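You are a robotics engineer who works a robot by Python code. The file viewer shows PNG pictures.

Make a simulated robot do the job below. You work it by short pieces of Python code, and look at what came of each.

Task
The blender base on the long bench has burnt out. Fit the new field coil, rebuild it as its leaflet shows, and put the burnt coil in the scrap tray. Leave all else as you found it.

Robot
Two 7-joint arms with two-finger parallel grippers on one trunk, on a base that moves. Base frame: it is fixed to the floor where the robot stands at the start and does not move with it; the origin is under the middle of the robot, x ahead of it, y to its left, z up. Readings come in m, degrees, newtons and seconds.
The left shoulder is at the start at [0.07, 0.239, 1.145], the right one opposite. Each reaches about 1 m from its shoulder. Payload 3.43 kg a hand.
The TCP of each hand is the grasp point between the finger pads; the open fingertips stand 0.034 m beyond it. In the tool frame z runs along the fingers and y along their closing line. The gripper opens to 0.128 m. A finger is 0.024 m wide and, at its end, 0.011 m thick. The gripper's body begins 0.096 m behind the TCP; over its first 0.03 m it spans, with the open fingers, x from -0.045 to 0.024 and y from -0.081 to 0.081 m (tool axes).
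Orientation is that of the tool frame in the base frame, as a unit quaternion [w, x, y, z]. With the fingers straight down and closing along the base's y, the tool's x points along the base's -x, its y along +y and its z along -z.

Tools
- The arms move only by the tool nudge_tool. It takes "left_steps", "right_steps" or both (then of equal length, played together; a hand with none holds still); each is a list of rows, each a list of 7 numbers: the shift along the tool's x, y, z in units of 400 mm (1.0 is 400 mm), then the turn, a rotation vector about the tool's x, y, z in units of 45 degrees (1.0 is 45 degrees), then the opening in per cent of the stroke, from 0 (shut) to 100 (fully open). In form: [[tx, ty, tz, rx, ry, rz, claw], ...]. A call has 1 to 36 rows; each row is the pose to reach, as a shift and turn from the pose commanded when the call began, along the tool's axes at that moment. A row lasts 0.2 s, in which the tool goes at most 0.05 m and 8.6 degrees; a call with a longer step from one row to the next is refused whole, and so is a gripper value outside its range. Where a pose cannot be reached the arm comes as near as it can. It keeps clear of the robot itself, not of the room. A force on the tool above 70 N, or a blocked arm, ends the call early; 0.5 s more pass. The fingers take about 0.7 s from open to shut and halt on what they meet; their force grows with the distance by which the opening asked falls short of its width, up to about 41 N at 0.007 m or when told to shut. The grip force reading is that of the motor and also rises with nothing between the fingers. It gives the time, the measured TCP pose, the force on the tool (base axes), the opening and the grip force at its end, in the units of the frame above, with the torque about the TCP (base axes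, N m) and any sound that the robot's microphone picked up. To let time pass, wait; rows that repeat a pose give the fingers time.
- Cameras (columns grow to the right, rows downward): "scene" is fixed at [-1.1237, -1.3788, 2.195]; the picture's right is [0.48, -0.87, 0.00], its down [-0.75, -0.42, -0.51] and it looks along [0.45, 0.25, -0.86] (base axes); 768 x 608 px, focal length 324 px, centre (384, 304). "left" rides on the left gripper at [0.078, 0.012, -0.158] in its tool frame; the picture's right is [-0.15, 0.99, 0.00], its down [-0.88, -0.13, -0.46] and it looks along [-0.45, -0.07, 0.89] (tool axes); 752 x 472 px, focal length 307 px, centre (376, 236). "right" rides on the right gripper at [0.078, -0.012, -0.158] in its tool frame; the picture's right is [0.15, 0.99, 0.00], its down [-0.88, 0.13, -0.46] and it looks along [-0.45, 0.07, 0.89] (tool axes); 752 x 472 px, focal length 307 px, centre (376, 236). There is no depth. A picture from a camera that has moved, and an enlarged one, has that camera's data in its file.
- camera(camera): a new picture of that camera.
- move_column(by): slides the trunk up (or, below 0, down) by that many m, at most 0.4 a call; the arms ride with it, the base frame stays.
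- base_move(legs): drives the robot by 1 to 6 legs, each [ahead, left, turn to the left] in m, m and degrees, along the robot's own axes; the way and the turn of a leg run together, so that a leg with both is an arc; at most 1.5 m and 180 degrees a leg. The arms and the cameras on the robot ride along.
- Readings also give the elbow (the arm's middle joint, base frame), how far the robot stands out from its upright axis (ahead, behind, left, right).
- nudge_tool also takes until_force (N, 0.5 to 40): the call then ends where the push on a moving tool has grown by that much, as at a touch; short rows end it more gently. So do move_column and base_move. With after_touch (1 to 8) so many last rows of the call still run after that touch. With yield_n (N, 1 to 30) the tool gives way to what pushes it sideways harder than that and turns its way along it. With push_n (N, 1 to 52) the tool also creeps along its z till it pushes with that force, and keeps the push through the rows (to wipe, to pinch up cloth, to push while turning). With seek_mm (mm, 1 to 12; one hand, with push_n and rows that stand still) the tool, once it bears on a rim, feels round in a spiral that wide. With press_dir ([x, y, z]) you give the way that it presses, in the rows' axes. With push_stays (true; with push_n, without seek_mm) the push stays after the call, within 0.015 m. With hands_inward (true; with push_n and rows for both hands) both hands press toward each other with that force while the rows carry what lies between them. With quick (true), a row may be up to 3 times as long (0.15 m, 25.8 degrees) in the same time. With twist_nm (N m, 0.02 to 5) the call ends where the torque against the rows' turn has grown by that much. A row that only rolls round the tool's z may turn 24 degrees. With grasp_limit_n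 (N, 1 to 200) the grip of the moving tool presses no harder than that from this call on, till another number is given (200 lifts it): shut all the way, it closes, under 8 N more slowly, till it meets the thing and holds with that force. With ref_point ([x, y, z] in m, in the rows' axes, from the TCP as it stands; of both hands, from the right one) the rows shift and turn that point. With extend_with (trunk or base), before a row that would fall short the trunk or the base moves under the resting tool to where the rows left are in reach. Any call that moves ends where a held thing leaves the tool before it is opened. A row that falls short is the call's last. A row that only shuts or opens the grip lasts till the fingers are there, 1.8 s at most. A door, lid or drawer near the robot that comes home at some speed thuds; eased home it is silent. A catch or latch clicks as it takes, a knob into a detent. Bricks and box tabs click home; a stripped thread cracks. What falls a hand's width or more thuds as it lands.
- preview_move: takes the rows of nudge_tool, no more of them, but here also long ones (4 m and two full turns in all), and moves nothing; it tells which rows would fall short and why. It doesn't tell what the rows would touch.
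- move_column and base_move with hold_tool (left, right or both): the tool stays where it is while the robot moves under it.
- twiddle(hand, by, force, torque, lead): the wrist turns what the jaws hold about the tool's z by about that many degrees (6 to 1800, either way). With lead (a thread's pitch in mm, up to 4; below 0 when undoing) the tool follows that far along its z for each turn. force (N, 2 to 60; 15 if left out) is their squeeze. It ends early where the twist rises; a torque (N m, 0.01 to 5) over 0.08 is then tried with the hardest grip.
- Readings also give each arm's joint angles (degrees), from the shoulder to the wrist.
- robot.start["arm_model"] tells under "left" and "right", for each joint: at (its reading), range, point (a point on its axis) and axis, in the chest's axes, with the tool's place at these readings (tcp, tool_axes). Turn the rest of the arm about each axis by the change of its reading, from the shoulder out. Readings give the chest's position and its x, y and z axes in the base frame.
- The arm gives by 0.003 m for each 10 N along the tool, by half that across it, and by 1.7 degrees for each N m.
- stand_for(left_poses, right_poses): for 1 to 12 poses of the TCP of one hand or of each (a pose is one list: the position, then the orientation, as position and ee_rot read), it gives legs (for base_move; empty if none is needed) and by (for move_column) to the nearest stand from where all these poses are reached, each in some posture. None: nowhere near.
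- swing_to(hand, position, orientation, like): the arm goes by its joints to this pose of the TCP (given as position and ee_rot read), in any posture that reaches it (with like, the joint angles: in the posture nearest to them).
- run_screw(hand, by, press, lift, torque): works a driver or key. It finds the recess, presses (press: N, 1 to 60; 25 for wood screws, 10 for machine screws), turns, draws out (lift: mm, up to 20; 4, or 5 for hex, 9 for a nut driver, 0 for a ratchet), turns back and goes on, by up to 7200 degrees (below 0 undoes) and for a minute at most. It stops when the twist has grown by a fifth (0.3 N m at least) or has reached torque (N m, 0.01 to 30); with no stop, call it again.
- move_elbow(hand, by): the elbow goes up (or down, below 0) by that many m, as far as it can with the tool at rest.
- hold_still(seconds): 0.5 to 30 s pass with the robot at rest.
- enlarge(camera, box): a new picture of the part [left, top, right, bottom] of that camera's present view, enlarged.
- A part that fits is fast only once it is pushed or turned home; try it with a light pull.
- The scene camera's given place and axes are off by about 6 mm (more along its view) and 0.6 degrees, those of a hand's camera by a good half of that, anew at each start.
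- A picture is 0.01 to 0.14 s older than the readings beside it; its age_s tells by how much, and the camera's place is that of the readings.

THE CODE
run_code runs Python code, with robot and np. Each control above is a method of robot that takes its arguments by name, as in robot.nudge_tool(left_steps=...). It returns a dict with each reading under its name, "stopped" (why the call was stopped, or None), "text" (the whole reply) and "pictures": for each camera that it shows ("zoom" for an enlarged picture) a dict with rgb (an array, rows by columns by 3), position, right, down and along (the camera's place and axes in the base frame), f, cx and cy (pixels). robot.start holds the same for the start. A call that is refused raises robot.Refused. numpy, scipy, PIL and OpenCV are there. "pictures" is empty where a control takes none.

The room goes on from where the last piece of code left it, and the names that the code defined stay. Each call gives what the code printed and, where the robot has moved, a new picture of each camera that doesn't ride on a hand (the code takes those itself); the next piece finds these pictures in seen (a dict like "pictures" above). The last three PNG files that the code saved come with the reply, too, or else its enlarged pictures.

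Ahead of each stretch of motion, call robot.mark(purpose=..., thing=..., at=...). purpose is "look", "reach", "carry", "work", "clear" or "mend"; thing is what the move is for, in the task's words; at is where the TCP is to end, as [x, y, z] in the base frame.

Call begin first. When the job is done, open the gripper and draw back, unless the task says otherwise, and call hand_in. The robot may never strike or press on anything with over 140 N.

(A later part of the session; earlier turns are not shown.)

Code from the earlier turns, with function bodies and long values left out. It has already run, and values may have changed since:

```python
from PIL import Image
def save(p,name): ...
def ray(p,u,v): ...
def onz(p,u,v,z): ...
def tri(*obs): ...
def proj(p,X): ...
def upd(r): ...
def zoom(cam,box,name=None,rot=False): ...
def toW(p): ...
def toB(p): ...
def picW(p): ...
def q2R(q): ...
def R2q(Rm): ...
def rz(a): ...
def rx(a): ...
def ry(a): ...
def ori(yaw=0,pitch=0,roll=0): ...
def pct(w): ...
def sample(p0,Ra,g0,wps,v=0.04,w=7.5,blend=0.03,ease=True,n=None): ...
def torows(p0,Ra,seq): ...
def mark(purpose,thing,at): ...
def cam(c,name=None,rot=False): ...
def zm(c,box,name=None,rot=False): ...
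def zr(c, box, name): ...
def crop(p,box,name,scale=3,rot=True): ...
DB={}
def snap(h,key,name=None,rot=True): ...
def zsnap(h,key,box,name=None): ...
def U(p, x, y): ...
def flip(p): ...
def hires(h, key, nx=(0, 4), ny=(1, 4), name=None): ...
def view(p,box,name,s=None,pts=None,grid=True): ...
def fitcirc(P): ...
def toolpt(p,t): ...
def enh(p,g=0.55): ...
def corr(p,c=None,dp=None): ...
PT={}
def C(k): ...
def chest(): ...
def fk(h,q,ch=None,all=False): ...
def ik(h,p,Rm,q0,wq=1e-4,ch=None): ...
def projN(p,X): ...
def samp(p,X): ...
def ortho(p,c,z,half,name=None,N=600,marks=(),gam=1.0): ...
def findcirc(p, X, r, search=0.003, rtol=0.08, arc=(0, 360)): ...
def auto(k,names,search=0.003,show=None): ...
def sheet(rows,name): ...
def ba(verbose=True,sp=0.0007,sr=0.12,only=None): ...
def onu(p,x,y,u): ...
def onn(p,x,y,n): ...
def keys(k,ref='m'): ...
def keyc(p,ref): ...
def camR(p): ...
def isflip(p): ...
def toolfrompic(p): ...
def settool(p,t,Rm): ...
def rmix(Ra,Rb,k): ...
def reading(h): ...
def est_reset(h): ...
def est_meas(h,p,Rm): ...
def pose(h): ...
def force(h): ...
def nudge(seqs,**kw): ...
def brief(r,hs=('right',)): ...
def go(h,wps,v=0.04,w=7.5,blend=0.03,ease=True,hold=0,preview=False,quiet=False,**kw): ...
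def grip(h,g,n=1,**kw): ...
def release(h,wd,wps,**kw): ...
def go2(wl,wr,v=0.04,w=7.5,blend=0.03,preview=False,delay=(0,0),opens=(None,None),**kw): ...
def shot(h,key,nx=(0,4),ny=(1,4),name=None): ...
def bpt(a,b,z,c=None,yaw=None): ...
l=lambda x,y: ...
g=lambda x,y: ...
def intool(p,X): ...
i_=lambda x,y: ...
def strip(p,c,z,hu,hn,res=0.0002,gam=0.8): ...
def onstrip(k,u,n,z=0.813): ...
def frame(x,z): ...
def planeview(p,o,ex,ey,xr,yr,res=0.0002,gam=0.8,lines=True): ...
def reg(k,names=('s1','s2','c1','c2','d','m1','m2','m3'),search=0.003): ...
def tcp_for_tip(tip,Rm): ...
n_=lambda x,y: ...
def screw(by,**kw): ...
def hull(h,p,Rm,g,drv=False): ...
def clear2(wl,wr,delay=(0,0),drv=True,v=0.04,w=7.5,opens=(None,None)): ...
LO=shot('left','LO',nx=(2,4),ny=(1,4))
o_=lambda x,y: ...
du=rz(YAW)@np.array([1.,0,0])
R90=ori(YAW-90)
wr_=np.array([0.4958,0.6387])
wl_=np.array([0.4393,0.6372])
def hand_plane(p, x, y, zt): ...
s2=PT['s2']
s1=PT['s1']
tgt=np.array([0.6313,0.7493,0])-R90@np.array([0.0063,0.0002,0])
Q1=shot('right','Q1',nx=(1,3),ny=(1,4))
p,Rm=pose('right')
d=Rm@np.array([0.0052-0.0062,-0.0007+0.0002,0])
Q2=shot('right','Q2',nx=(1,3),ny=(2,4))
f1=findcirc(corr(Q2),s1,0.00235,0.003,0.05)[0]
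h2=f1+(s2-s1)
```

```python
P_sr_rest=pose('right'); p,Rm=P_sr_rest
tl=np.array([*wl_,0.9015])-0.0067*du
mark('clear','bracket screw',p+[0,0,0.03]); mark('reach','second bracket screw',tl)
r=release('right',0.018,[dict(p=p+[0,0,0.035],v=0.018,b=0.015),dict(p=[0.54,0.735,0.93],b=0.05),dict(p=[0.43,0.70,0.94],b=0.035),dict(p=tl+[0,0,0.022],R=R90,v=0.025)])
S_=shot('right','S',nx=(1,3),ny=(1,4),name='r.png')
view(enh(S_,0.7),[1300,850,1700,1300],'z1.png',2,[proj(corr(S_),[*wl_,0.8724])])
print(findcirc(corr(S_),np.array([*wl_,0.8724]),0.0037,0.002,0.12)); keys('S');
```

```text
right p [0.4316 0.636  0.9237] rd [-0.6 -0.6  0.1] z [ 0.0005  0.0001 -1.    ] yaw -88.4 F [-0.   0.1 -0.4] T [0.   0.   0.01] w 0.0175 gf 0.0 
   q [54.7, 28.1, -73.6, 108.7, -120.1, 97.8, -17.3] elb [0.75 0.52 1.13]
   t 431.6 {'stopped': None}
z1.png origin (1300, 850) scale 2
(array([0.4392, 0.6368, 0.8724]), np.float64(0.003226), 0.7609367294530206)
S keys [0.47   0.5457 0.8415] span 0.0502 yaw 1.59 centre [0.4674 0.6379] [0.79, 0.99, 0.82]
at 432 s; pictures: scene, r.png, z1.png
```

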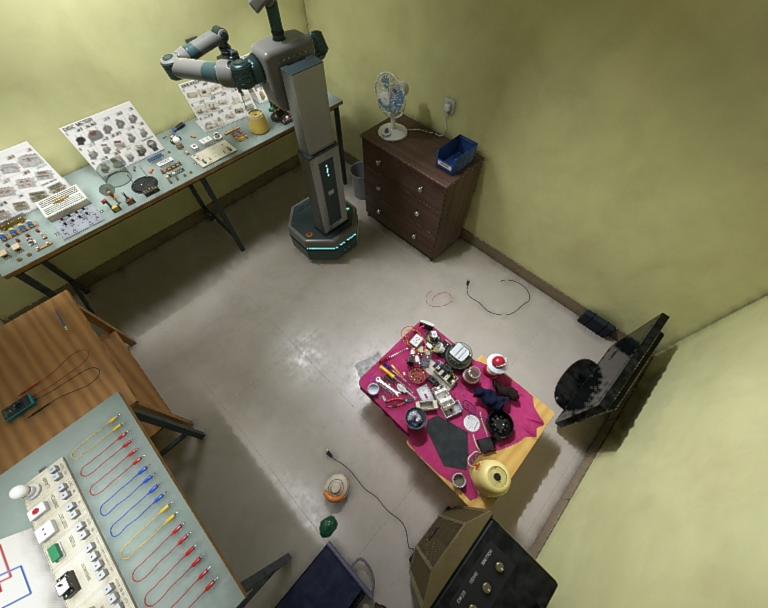

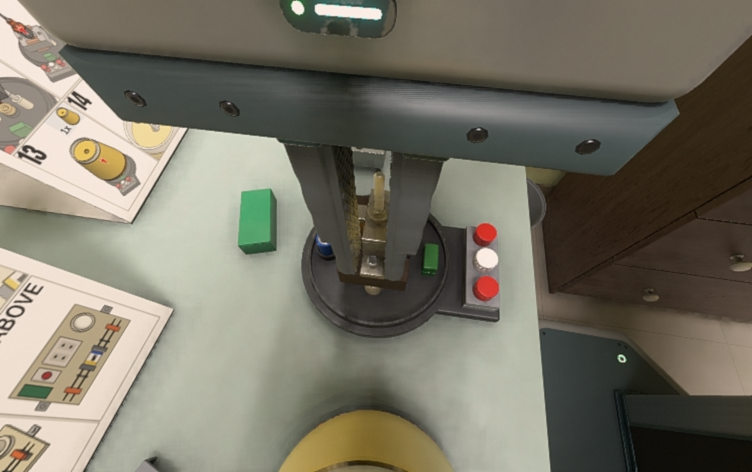

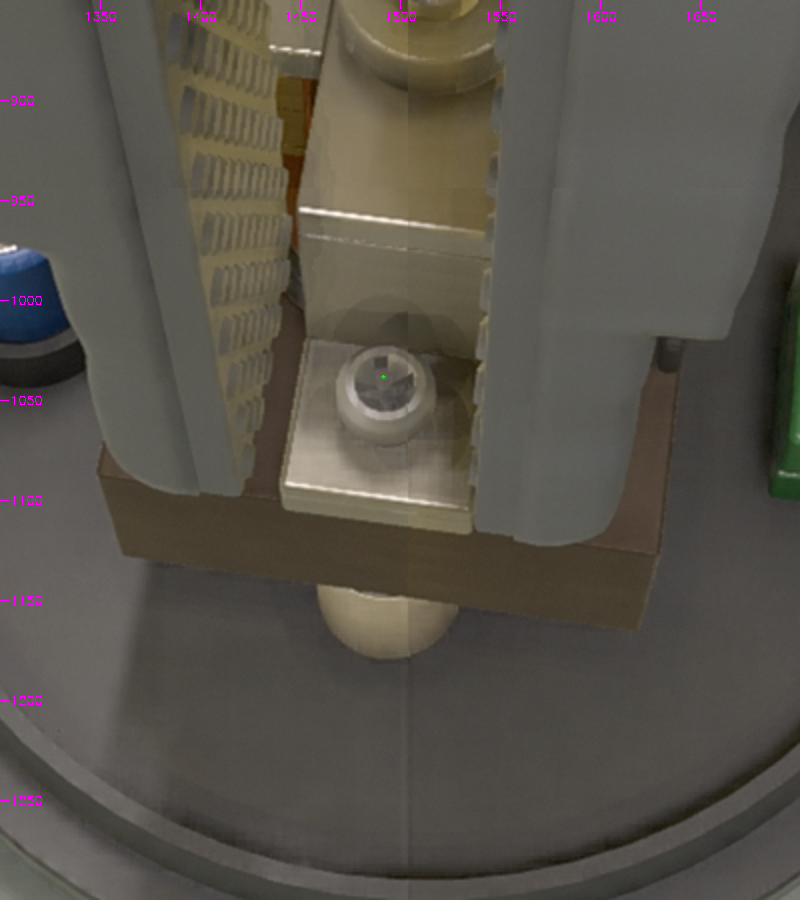

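```python
s_=lambda x,y:(corr(S_),1300+x/2,850+y/2)
fS=onz(*s_(311,340),0.8655); fO=onz(*o_(213,782),0.8655); print(fS,fO,onz(*s_(283,482),0.8655))
pS=dict(corr(S_)); pS['position']=pS['position']+(fO-fS)
print(tri((pS,1300+386/2,850+384/2),o_(269,842)))
print('vs left cam',tri((C('LO'),*proj(C('LO'),[*wl_,0.8724])),o_(269,842)))
Image.fromarray(ortho(corr(LO),wl_,0.8724,0.012,N=500,marks=[(*wl_,0.0037)],gam=0.7)).save('z1.png')
```

```text
[0.4446 0.6452 0.8655] [0.4452 0.6455 0.8655] [0.4302 0.645  0.8655]
(array([0.4393, 0.6371, 0.8723]), [6.082553495305835e-06, 6.0825534953460676e-06])
vs left cam (array([0.4392, 0.6371, 0.8726]), [1.945407426999842e-05, 1.945407427024896e-05])
at 432 s; pictures: z1.png
```

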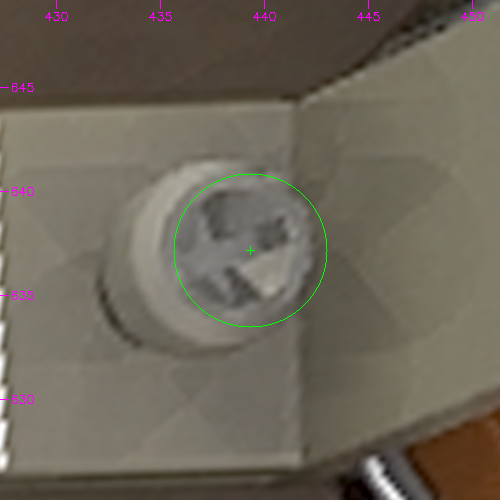

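```python
r=go('right',dict(p=np.array([0.4388,0.6368,0.9015])-0.0067*du,R=R90),v=0.005,until_force=3)
r=grip('right',0)
P_sl=pose('right')
S1=shot('right','S1',nx=(1,3),ny=(1,3))
mark('carry','second bracket screw',[0.595,0.7486,0.8495])
r=go('right',dict(p=P_sl[0]+[0,0,0.018]),v=0.004,until_force=4)
S2=shot('right','S2',nx=(1,3),ny=(1,3))
view(enh(S1,0.65),[1350,880,1650,1180],'z1.png',2.5);view(enh(S2,0.65),[1350,880,1650,1180],'z2.png',2.5)
```

```text
right p [0.4324 0.6365 0.9014] rd [ 0.7 -0.1 -0.2] z [ 0.0004  0.0001 -1.    ] yaw -88.4 F [-0.5 -0.5 -1.4] T [ 0.   -0.01 -0.02] w 0.0175 gf 0.2 
   q [52.6, 27.9, -73.8, 106.9, -122.4, 96.2, -18.9] elb [0.75 0.51 1.12]
   t 433.3 {'stopped': None}
right p [0.4326 0.6364 0.9014] rd [ 0.5 -0.4 -0.2] z [ 0.0011 -0.0002 -1.    ] yaw -88.3 F [0.2 0.8 1.3] T [-0.01  0.02  0.  ] w 0.0077 gf 41.2 
   q [52.7, 27.9, -73.9, 106.9, -122.3, 96.2, -19.3] elb [0.75 0.51 1.12]
   t 433.9 {'stopped': None, 'left_mean force': [-0.03, -0.05, -0.52], 'right_mean force': [0.28, 0.06, -0.21]}
right p [0.4328 0.6366 0.9194] rd [0.9 0.5 0. ] z [ 0.0022 -0.0004 -1.    ] yaw -88.2 F [1.  0.6 0.1] T [0.01 0.03 0.01] w 0.0077 gf 41.2 
   q [53.9, 28.0, -73.1, 108.3, -120.8, 97.9, -18.4] elb [0.75 0.51 1.13]
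   t 435.7 {'stopped': None}
z1.png origin (1350, 880) scale 2.5
z2.png origin (1350, 880) scale 2.5
at 436 s; pictures: scene, z1.png, z2.png
```

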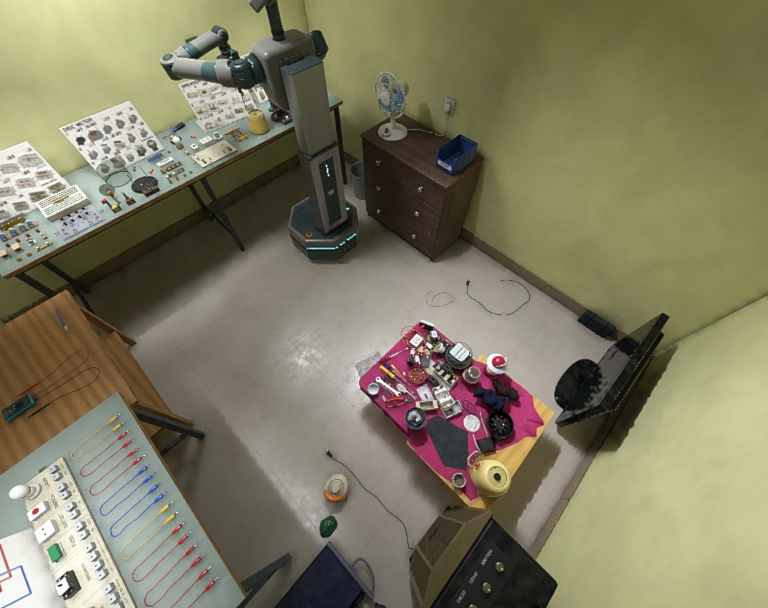

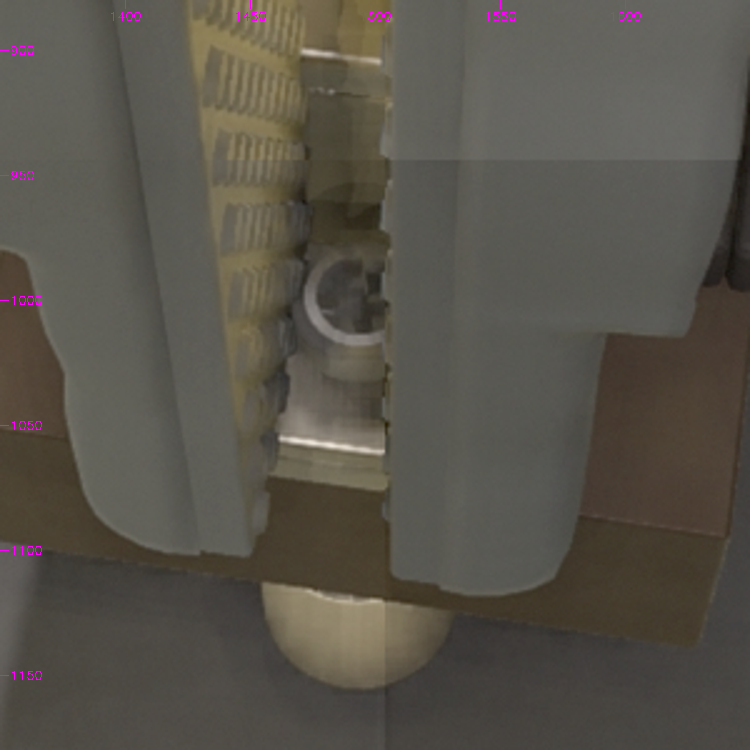

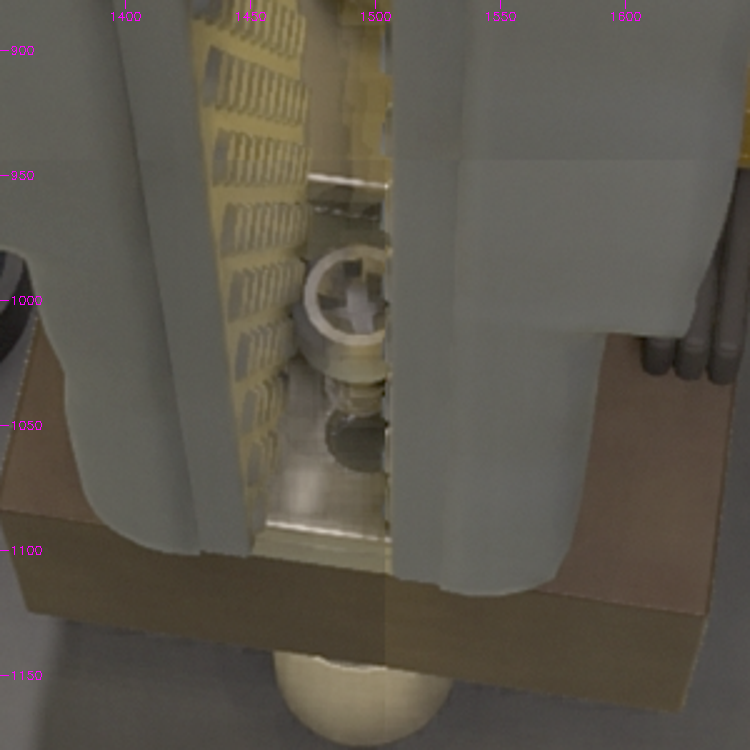

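```python
SLh=hand_plane(S2,1350+360/2.5,880+296/2.5,0.0291); SLt=hand_plane(S2,1350+357/2.5,880+418/2.5,0.0448)-[0.002,0,0]; print(SLh,SLt)
tgt=np.array([0.6015,0.7485,0.8615])-R90@np.array([SLt[0],0,0])
p,Rm=pose('right')
r=go('right',[dict(p=p+[-0.003,0.02,0.025],b=0.015),dict(p=[0.44,0.71,0.945],b=0.035),dict(p=tgt+[0,0,0.05],b=0.03),dict(p=tgt,R=R90,v=0.018)])
T_=shot('right','T',nx=(1,3),ny=(1,4))
view(enh(T_,0.65),[1350,800,1650,1250],'z1.png',2,[proj(corr(T_),s1),proj(corr(T_),toolpt(T_,SLt))])
zq=zr('right',[352,240,392,275],'z2.png')
```

```text
[-0.0055  0.      0.0291] [-0.0052  0.      0.0448]
right p [0.5957 0.7486 0.8607] rd [-0.4  0.2 -0.7] z [-0.0016  0.0003 -1.    ] yaw -88.4 F [-0.4  0.1 -0.3] T [ 0.01 -0.01  0.  ] w 0.0077 gf 40.8 
   q [54.5, 37.5, -71.1, 84.8, -117.1, 83.1, -47.1] elb [0.81 0.48 1.15]
   t 439.0 {'stopped': None}
z1.png origin (1350, 800) scale 2
at 439 s; pictures: scene, z1.png, z2.png
```

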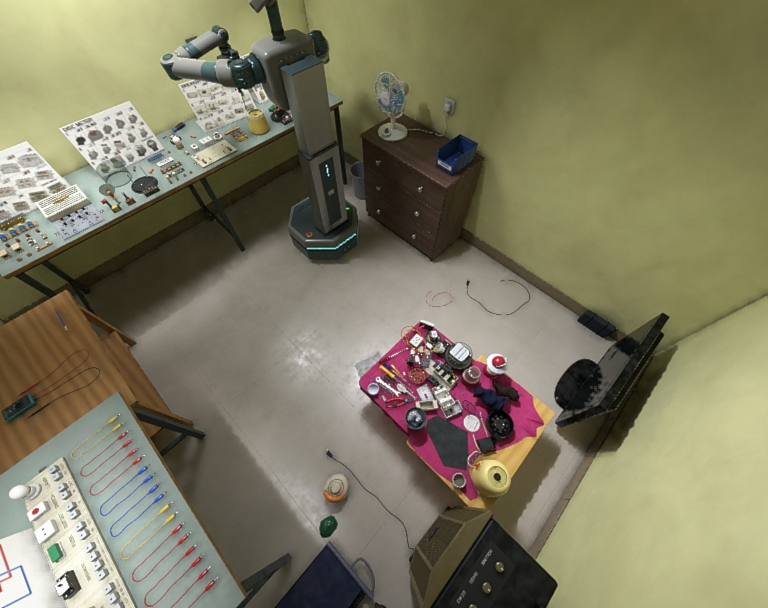

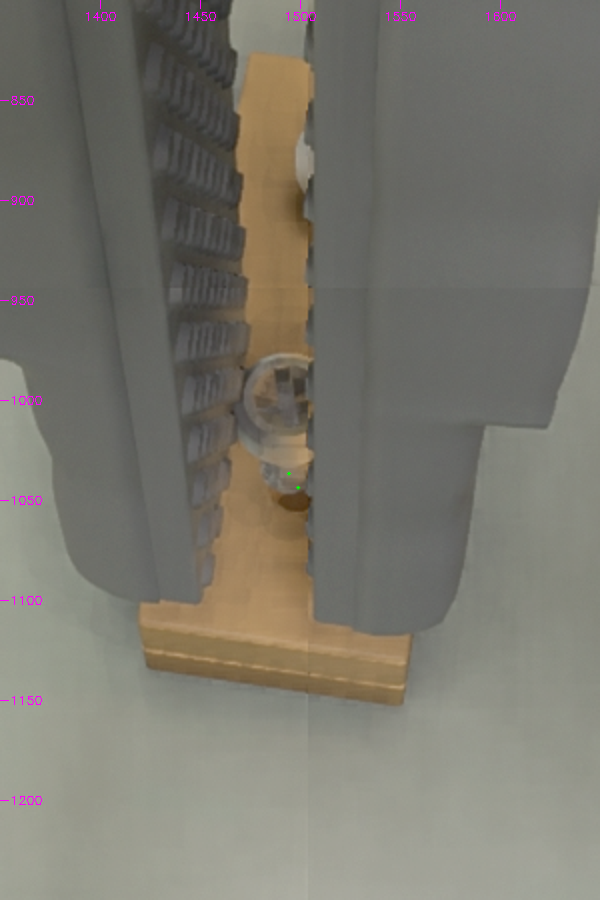

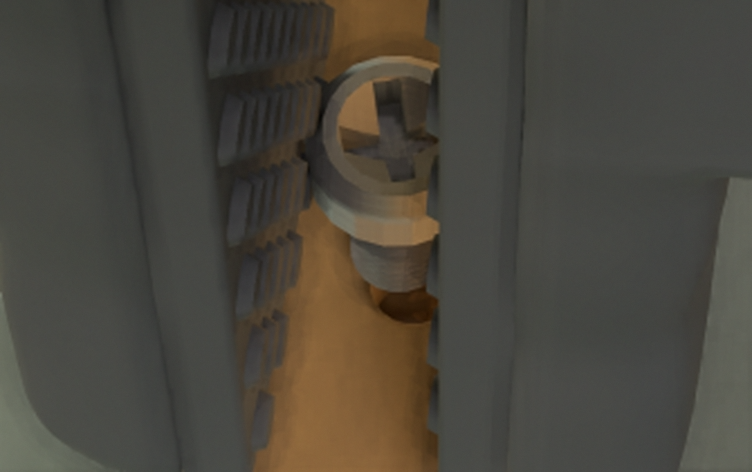

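```python
hT=hand_plane(T_,1350+297/2,800+512/2,0.0494)-[0.00235,0,0]; print(hT)
p,Rm=pose('right'); d=Rm@np.r_[(hT-SLt)[:2],0]; print(d)
r=go('right',[dict(p=p+d+[0,0,-0.002],v=0.001,b=0),dict(p=np.r_[(p+d)[:2],0.8455],v=0.0015)],until_force=2.5,ease=False)
T1=shot('right','T1',nx=(1,3),ny=(1,3))
zq=zr('right',[345,235,400,290],'z2.png')
```

```text
[-0.0059 -0.0009  0.0494]
[ 0.0007 -0.0009 -0.    ]
right p [0.5967 0.7477 0.8499] rd [ 0.4 -1.1  0. ] z [-0.0032  0.0009 -1.    ] yaw -88.5 F [-0.8  2.3  0.7] T [0.04 0.05 0.02] w 0.0077 gf 41.4 
   q [53.7, 37.2, -71.4, 84.0, -117.6, 82.0, -47.5] elb [0.81 0.49 1.15]
   t 441.7 {'stopped': "stopped in row 11 (right hand): the force on the tool changed by as much as was asked; the commanded pose now lies on the row's line, as far along as the tool got"}
at 442 s; pictures: scene, z2.png
```

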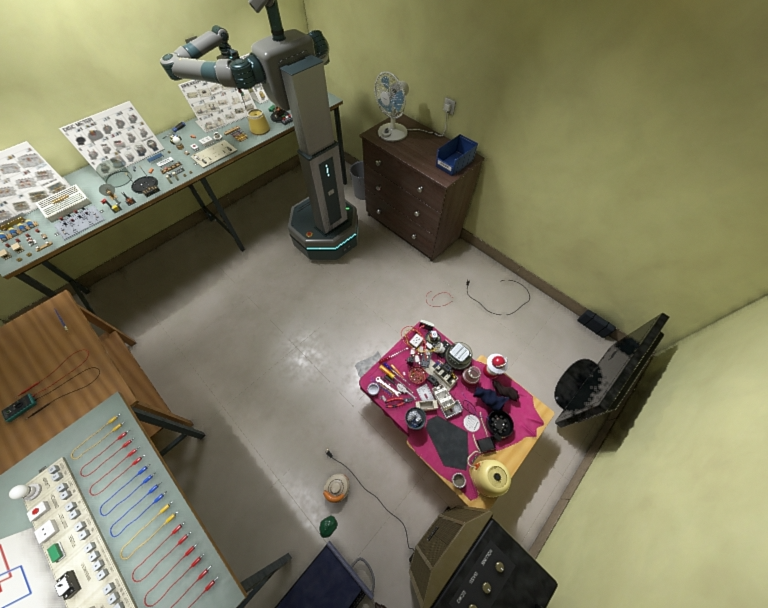

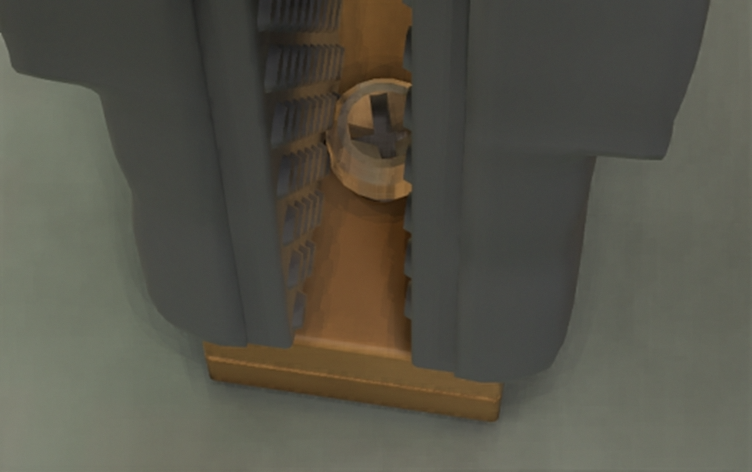

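```python
P_sl_rest=pose('right'); p,Rm=P_sl_rest
CX=np.array([0.4675,0.6379])
mark('clear','second bracket screw',p+[0,0,0.03]); mark('reach','bracket',[*CX,0.9055])
r=release('right',0.018,[dict(p=p+[0,0,0.035],v=0.018,b=0.015),dict(p=[0.55,0.70,0.985],b=0.04,g=pct(0.05)),dict(p=[*CX,0.992],R=R90,g=pct(0.068),b=0.02),dict(p=[*CX,0.945],v=0.022)])
V_=shot('right','V',name='r.png')
view(enh(V_,0.75),[1200,800,1800,1400],'z1.png',1.6); keys('V');
print(findcirc(corr(V_),np.array([*CX,0.8945]),0.0082,0.002,0.06))
for w_ in(wl_,wr_): print(findcirc(corr(V_),np.array([*w_,0.8655]),0.003,0.002,0.15))
```

```text
right p [0.4674 0.6372 0.9454] rd [-0.1 -0.6  0.3] z [ 0.0007 -0.0009 -1.    ] yaw -88.5 F [ 0.7 -0.2 -1.1] T [ 0.02 -0.02  0.02] w 0.068 gf 0.1 
   q [59.0, 33.4, -76.0, 111.8, -115.2, 95.6, -17.3] elb [0.78 0.51 1.16]
   t 445.2 {'stopped': None}
z1.png origin (1200, 800) scale 1.6
V keys [0.4703 0.5471 0.8415] span 0.0499 yaw 1.63 centre [0.4677 0.6394] [0.82, 1.0, 0.81]
(array([0.4681, 0.6384, 0.8945]), np.float64(0.00817), 0.758867286228489)
(array([0.4391, 0.6374, 0.8655]), np.float64(0.00305), 1.1116478435209245)
(array([0.4981, 0.6406, 0.8655]), np.float64(0.0029000000000000002), 0.30306769027655817)
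at 445 s; pictures: scene, r.png, z1.png
```

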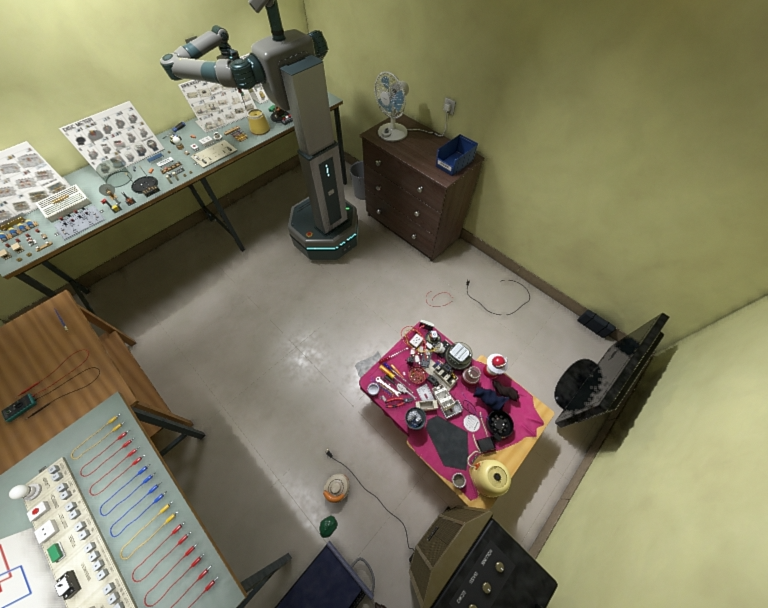

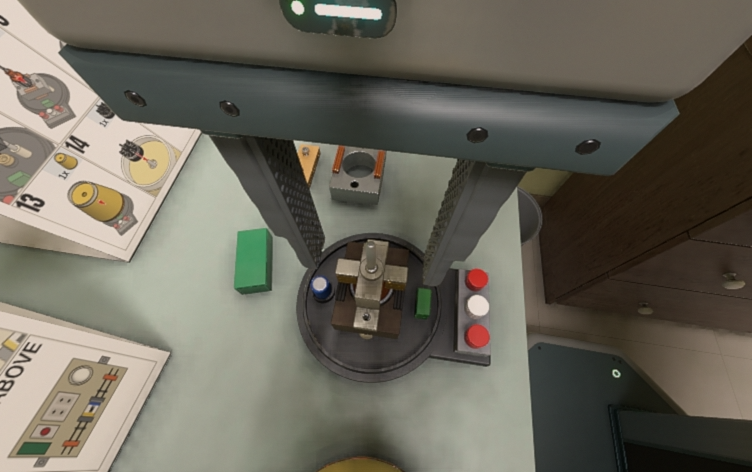

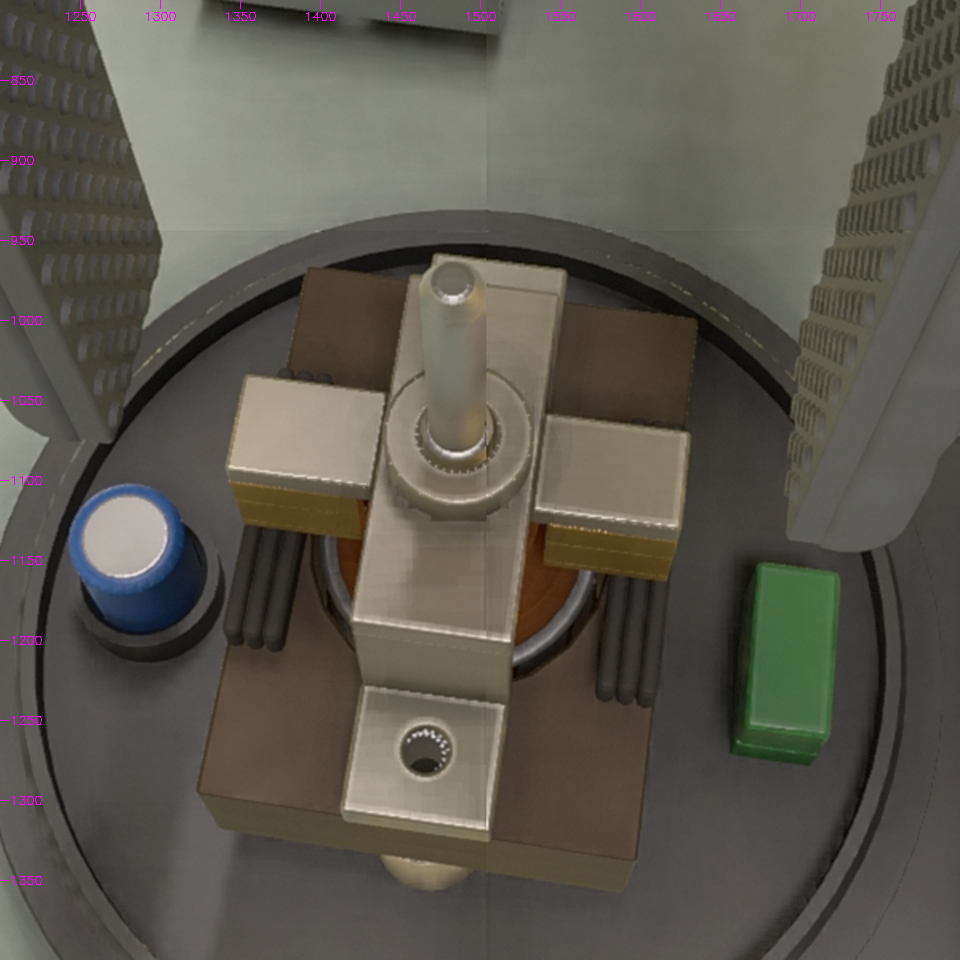

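```python
R90=ori(1.7-90)
r=go('right',dict(p=[0.4677,0.6383,0.9065],R=R90,g=pct(0.064)),v=0.018)
r=grip('right',0)
P_br=pose('right')
V1=shot('right','V1',nx=(1,3),ny=(1,4))
mark('carry','bracket',[0.625,0.575,0.849])
r=go('right',dict(p=P_br[0]+[0,0,0.014]),v=0.004,until_force=8)
V2=shot('right','V2',nx=(1,3),ny=(1,4))
view(enh(V1,0.75),[1200,750,1800,1400],'z1.png',1.3);view(enh(V2,0.75),[1200,750,1800,1400],'z2.png',1.3)
zq=zr('left',[480,275,600,360],'z3.png')
```

```text
right p [0.4678 0.638  0.9068] rd [ 0.3 -0.6  0.5] z [ 0.0002 -0.0012 -1.    ] yaw -88.2 F [-0.7  0.9  0.6] T [ 0.05  0.01 -0.04] w 0.065 gf 0.1 
   q [56.4, 33.0, -77.8, 108.7, -118.4, 92.2, -19.6] elb [0.78 0.51 1.15]
   t 446.5 {'stopped': None}
right p [0.4679 0.6378 0.9068] rd [ 0.2 -0.7  0. ] z [-0.     -0.0021 -1.    ] yaw -88.2 F [-0.5 -0.5  1.8] T [ 0.02  0.01 -0.03] w 0.0517 gf 40.9 
   q [56.4, 33.0, -77.8, 108.7, -118.5, 92.2, -19.6] elb [0.78 0.51 1.15]
   t 447.9 {'stopped': None, 'left_mean force': [0.06, 0.14, -0.68], 'right_mean force': [0.05, 0.3, 0.51]}
right p [0.468  0.6381 0.9209] rd [0.3 1.1 0.6] z [-0.     -0.0035 -1.    ] yaw -88.1 F [-0.1 -0.7 -1.8] T [ 0.01 -0.02 -0.01] w 0.0517 gf 40.8 
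   q [57.3, 33.2, -77.2, 109.7, -117.3, 93.3, -19.1] elb [0.78 0.5  1.16]
   t 449.3 {'stopped': None}
z1.png origin (1200, 750) scale 1.3
z2.png origin (1200, 750) scale 1.3
at 449 s; pictures: scene, z1.png, z2.png, z3.png
```

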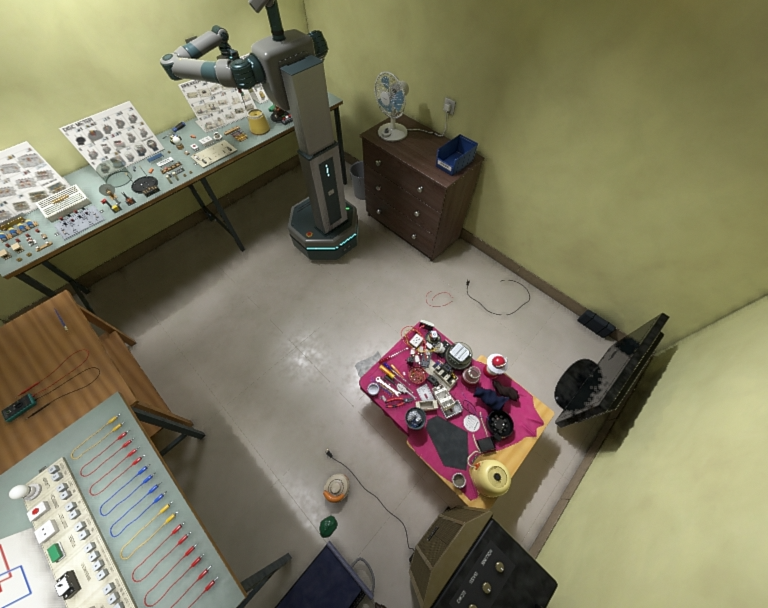

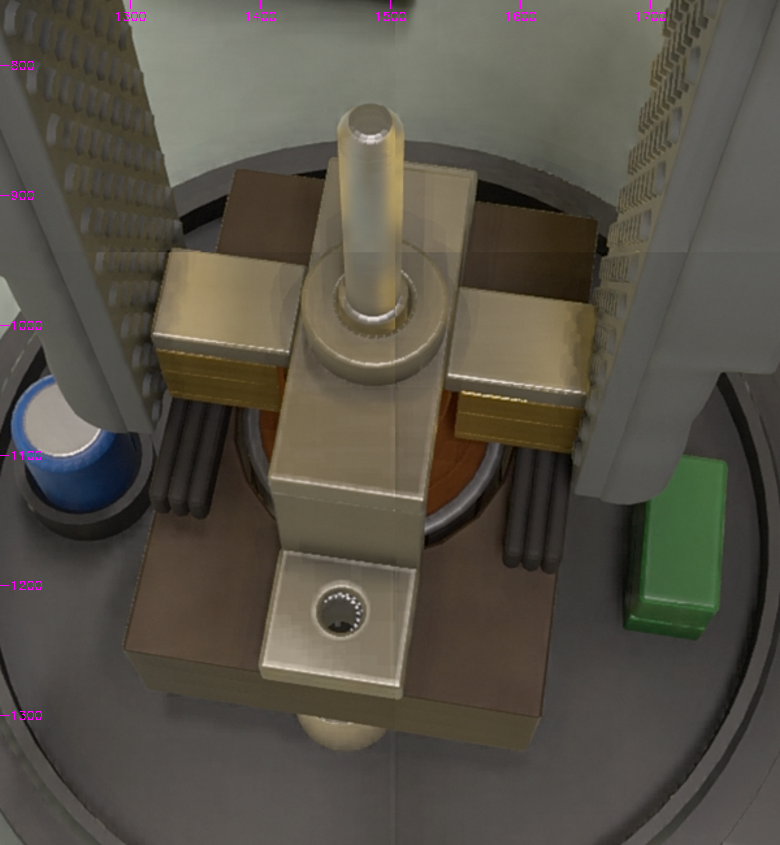

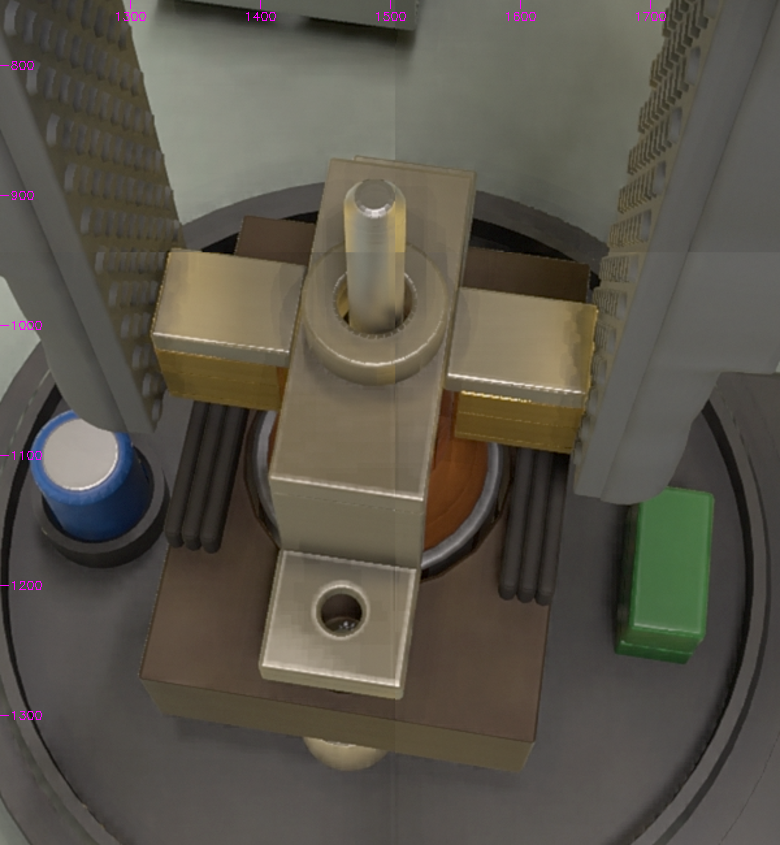

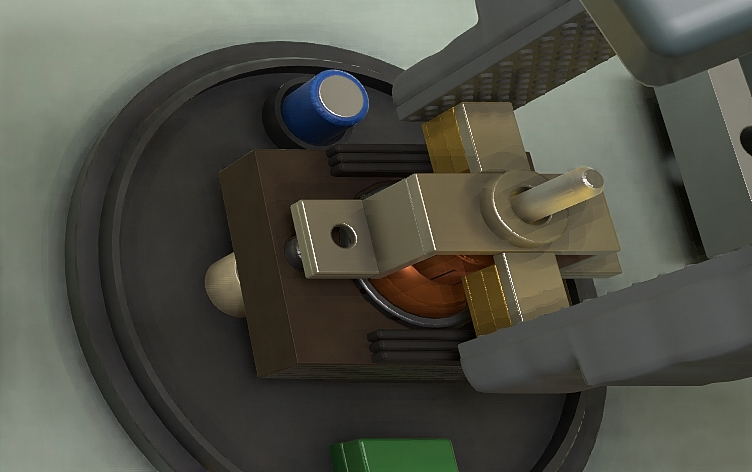

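```python
p,Rm=pose('right'); BB=np.array([0.622,0.575])
r=go('right',[dict(p=[p[0],p[1],0.965],v=0.015,b=0),dict(p=[p[0],p[1],1.012],v=0.025,b=0.015),dict(p=[*BB,1.0],b=0.05),dict(p=[*BB,0.861],R=R90,v=0.035)])
r=go('right',dict(p=[*BB,0.842]),v=0.0025,until_force=2.5)
P_br_bench=pose('right')
W_=shot('right','W',name='r.png')
zq=zr('left',[480,275,600,360],'z3.png')
```

```text
right p [0.6228 0.5746 0.861 ] rd [ 0.8 -0.5 -0.1] z [-0.0011  0.0008 -1.    ] yaw -88.4 F [ 0.5  0.  -1.4] T [0.02 0.03 0.01] w 0.0517 gf 40.5 
   q [45.9, 54.2, -75.8, 117.1, -122.8, 81.3, -29.1] elb [0.9  0.39 1.16]
   t 453.6 {'stopped': None}
right p [0.6218 0.5751 0.8462] rd [-0.7  0.3  0. ] z [-0.0013  0.001  -1.    ] yaw -88.4 F [-0.2 -0.2  0.6] T [-0.05 -0.09 -0.04] w 0.0517 gf 40.7 
   q [45.1, 53.3, -76.3, 115.4, -123.8, 80.4, -29.5] elb [0.9  0.39 1.16]
   t 455.9 {'stopped': "stopped in row 9 (right hand): the force on the tool changed by as much as was asked; the commanded pose now lies on the row's line, as far along as the tool got"}
at 456 s; pictures: scene, r.png, z3.png
```

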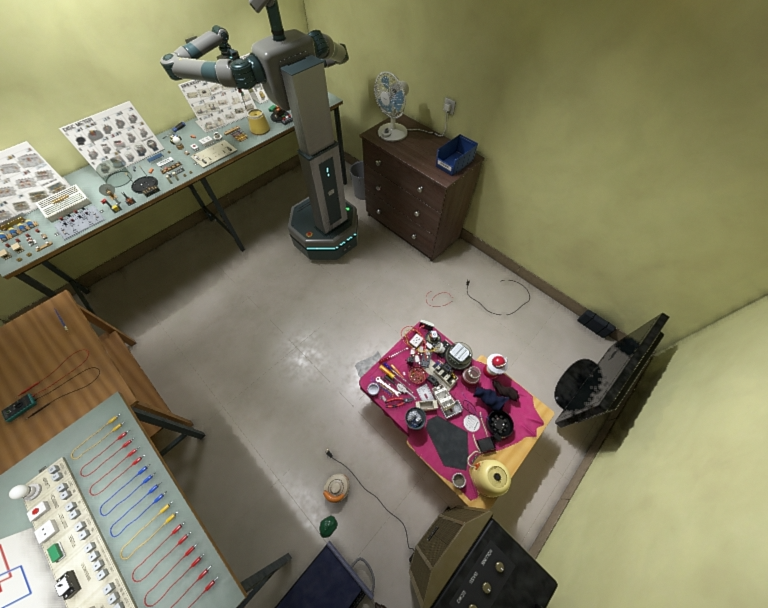

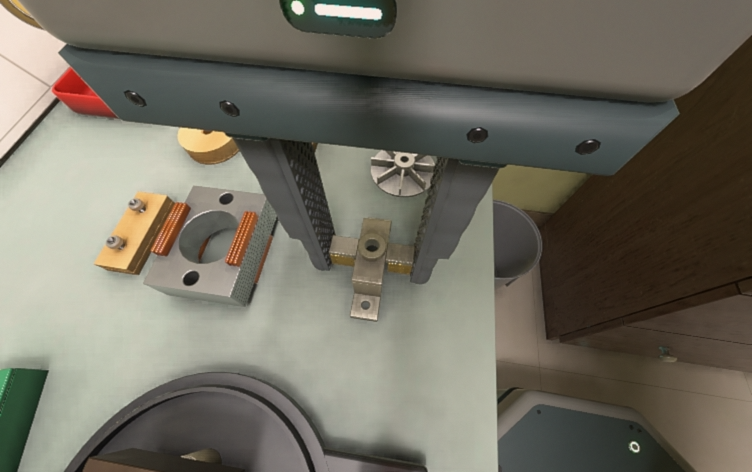

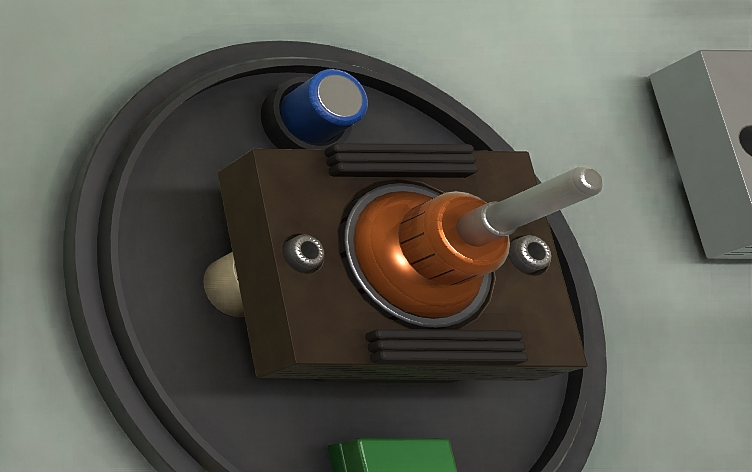

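```python
LW=shot('left','LW',nx=(2,4),ny=(1,4))
p,Rm=pose('right'); P_br_bench=(p,Rm)
mark('clear','bracket',p+[0,0,0.04]); mark('reach','rotor',[*CX,0.905])
r=release('right',0.066,[dict(p=p+[0,0,0.06],v=0.022,b=0.025),dict(p=[0.54,0.61,0.99],b=0.04),dict(p=[*CX,0.992],R=R90,g=pct(0.042),b=0.02),dict(p=[*CX,0.945],v=0.022)])
X_=shot('right','X',name='r.png')
view(enh(X_,0.75),[1250,850,1750,1400],'z1.png',1.7); keys('X');keys('LW')
view(enh(LW,0.75),[2020,1150,2370,1400],'z2.png',3)
```

```text
right p [0.4671 0.6378 0.9454] rd [-0.3 -0.1  0.3] z [-0.0005 -0.0001 -1.    ] yaw -88.3 F [ 0.2 -0.3  0.5] T [-0.    0.01 -0.02] w 0.0418 gf 0.0 
   q [57.6, 33.2, -74.1, 111.9, -116.2, 96.7, -18.1] elb [0.78 0.51 1.16]
   t 459.5 {'stopped': None}
z1.png origin (1250, 850) scale 1.7
X keys [0.471  0.5463 0.8415] span 0.0500 yaw 1.66 centre [0.4684 0.6385] [0.82, 1.0, 0.8]
LW keys [0.4697 0.5458 0.8415] span 0.0503 yaw 1.61 centre [0.4671 0.638 ] [0.81, 1.12, 0.88]
z2.png origin (2020, 1150) scale 3
at 460 s; pictures: scene, r.png, z1.png, z2.png
```

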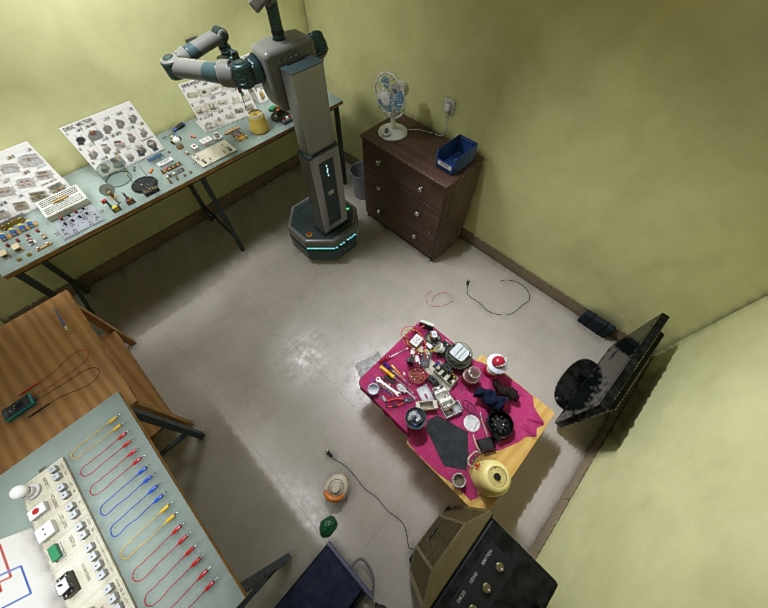

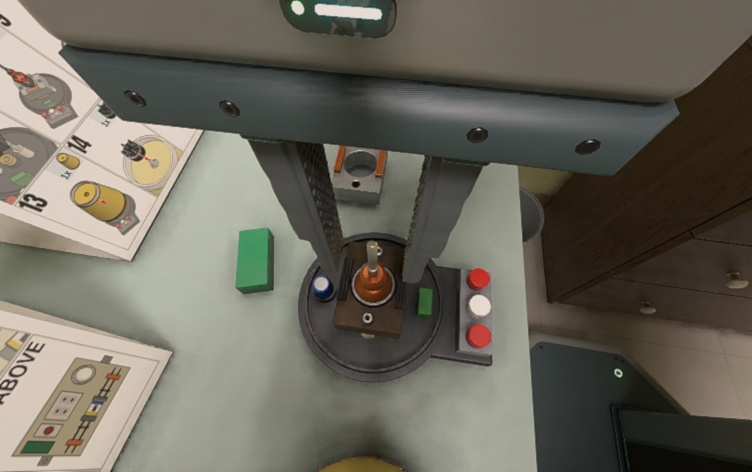

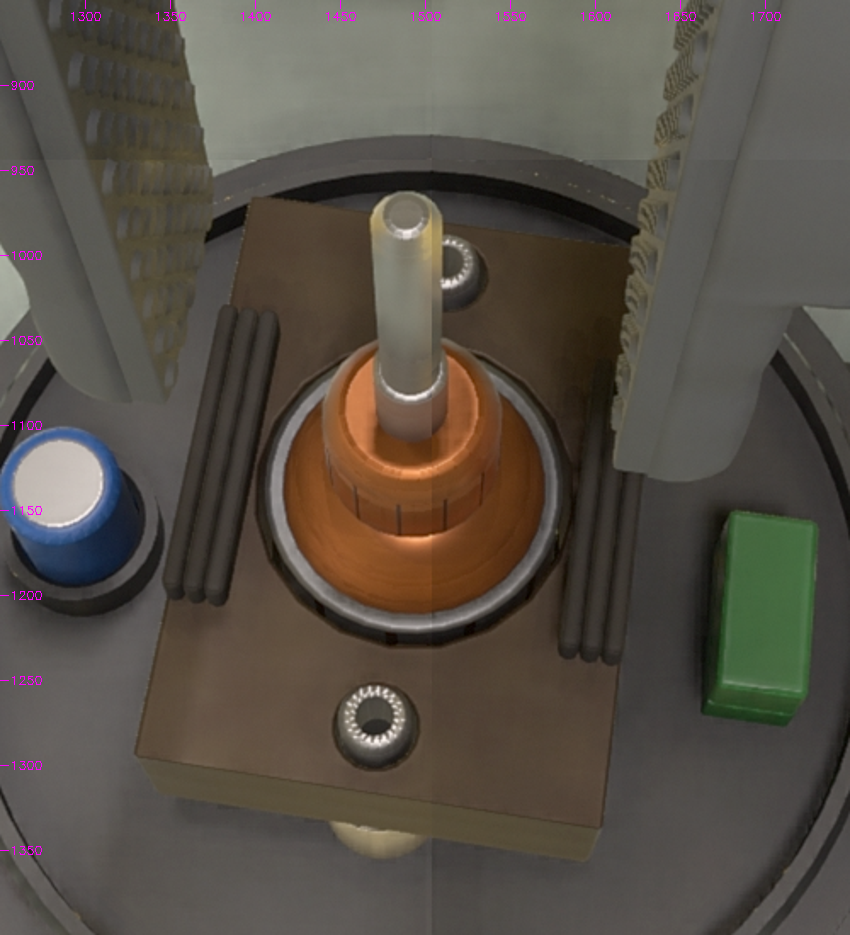

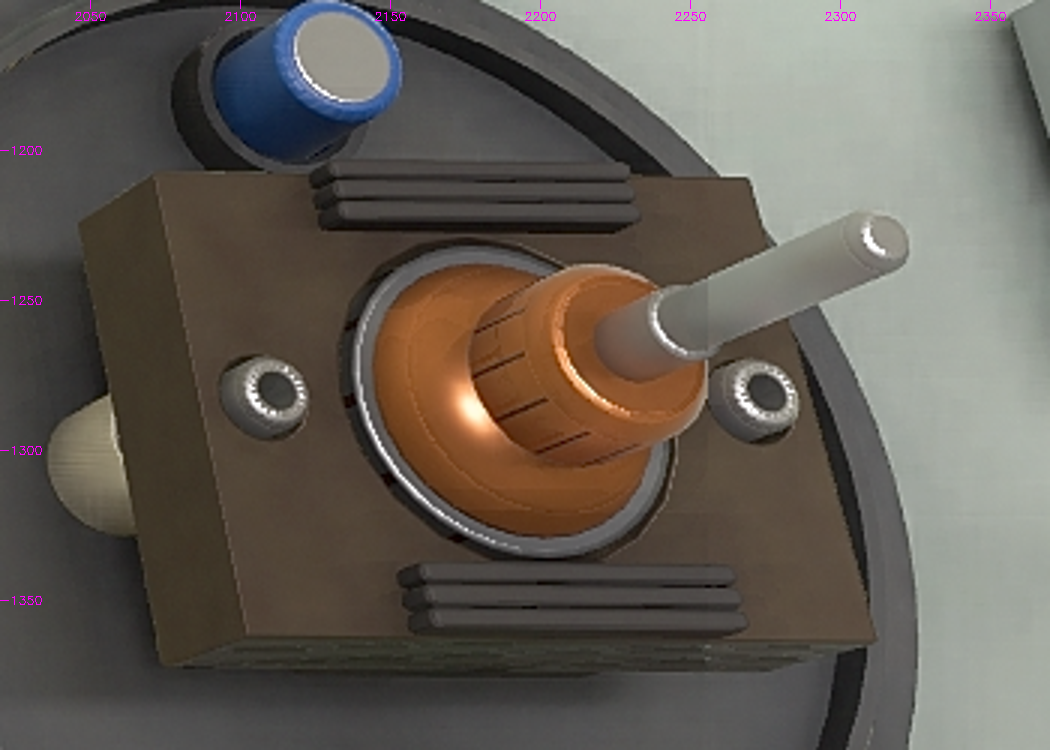

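```python
def shifted(k,target,ref='m'):
    # camera with its place shifted so that the keys sit where they do in the reference view
    p=dict(corr(DB[k])); p['position']=p['position']+(target-keyc(p,ref)); return p
kx=keyc(corr(X_),'m'); pLW=shifted('LW',kx)
x_=lambda x,y:(corr(X_),1250+x/1.7,850+y/1.7); w_=lambda x,y:(pLW,2020+x/3,1150+y/3)
for n,o in dict(shaft=(x_(407,213),w_(886,237)),comtop=(x_(412,413),w_(634,343)),step=(x_(410,370),w_(683,323)),postL=(x_(375,713),w_(276,388)),postR=(x_(450,263),w_(768,392)),cFL=(x_(602,828),w_(247,636)),cBL=(x_(136,753),w_(157,174)),cBR=(x_(251,197),w_(750,179)),cap=(x_(59,482),w_(341,55))).items():
    print(n,tri(*o))
for z in(0.857,0.859): print('core',findcirc(corr(X_),np.array([0.4684,0.6385,z]),0.0168,0.0015,0.03),findcirc(pLW,np.array([0.4684,0.6385,z]),0.0168,0.0015,0.03))
print('com',findcirc(corr(X_),np.array([0.4684,0.6385,0.882]),0.0095,0.0015,0.08))
print('com bottom',onu(*x_(412,536),0.4684-0.0098))
```

```text
shaft (array([0.4684, 0.638 , 0.9348]), [3.912807512750337e-05, 3.912807512726271e-05])
comtop (array([0.4658, 0.6373, 0.8914]), [0.00021500075447561203, 0.00021500075447571806])
step (array([0.4681, 0.638 , 0.8977]), [7.073694910592906e-05, 7.073694910559027e-05])
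postL (array([0.44  , 0.6375, 0.8619]), [0.00017499910046147435, 0.0001749991004612563])
postR (array([0.4954, 0.6384, 0.8646]), [5.683837758610307e-05, 5.6838377586281605e-05])
cFL (array([0.4326, 0.6101, 0.859 ]), [7.711750127054044e-06, 7.711750126885538e-06])
cBL (array([0.4313, 0.6633, 0.86  ]), [6.45837017652877e-05, 6.458370176552913e-05])
cBR (array([0.503 , 0.6655, 0.8586]), [0.00028404782493034696, 0.00028404782493038545])
cap (array([0.4667, 0.6851, 0.8397]), [0.00012273414811417728, 0.00012273414811382377])
core (array([0.4692, 0.6374, 0.857 ]), np.float64(0.016711999999999998), 0.897615881362051) (array([0.4692, 0.6396, 0.857 ]), np.float64(0.017018000000000002), 0.8820514984477722)
core (array([0.468, 0.638, 0.859]), np.float64(0.017354), 1.0223877890876816) (array([0.4679, 0.6389, 0.859 ]), np.float64(0.016968), 0.8801361945549484)
com (array([0.4693, 0.6395, 0.882 ]), np.float64(0.008549999999999999), 0.6113300021267885)
com bottom [0.4586 0.6364 0.8704]
at 460 s; pictures: none, as the robot has not moved
```

```python
r=go('right',dict(p=[0.4683,0.6382,0.906],R=R90,g=pct(0.036)),v=0.018)
r=grip('right',0)
P_rot=pose('right')
X1=shot('right','X1',nx=(1,3),ny=(1,4))
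mark('carry','rotor',[*PT['d'][:2],0.90])
r=go('right',dict(p=P_rot[0]+[0,0,0.016]),v=0.004,until_force=9)
X2=shot('right','X2',nx=(1,3),ny=(1,4))
view(enh(X1,0.75),[1250,750,1750,1350],'z1.png',1.4);view(enh(X2,0.75),[1250,750,1750,1350],'z2.png',1.4)
zq=zr('left',[480,275,600,360],'z3.png')
```

```text
right p [0.4679 0.6377 0.9059] rd [-0.9 -1.  -0.1] z [ 0.0009 -0.0003 -1.    ] yaw -88.3 F [0.3 0.2 1.4] T [-0.05 -0.    0.01] w 0.0361 gf 0.0 
   q [54.9, 32.7, -76.1, 108.8, -119.7, 93.4, -19.9] elb [0.78 0.51 1.14]
   t 461.6 {'stopped': None}
right p [0.4678 0.6375 0.9059] rd [-0.3 -0.8 -0.1] z [ 0.0015 -0.0005 -1.    ] yaw -88.3 F [0.3 0.7 0.8] T [ 0.08 -0.03 -0.02] w 0.0193 gf 41.2 
   q [54.9, 32.7, -76.1, 108.8, -119.7, 93.4, -19.9] elb [0.78 0.5  1.14]
   t 462.2 {'stopped': None, 'left_mean force': [-0.17, 0.17, -1.0], 'right_mean force': [0.04, 0.09, -0.09]}
right p [0.4681 0.6373 0.9219] rd [ 1.2 -0.6  0.2] z [ 0.0022 -0.001  -1.    ] yaw -88.3 F [ 1.4 -0.  -2.1] T [0.03 0.01 0.02] w 0.0193 gf 41.3 
   q [56.0, 33.0, -75.4, 110.2, -118.3, 94.9, -19.1] elb [0.78 0.5  1.15]
   t 463.8 {'stopped': None}
z1.png origin (1250, 750) scale 1.4
z2.png origin (1250, 750) scale 1.4
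at 464 s; pictures: scene, z1.png, z2.png, z3.png
```

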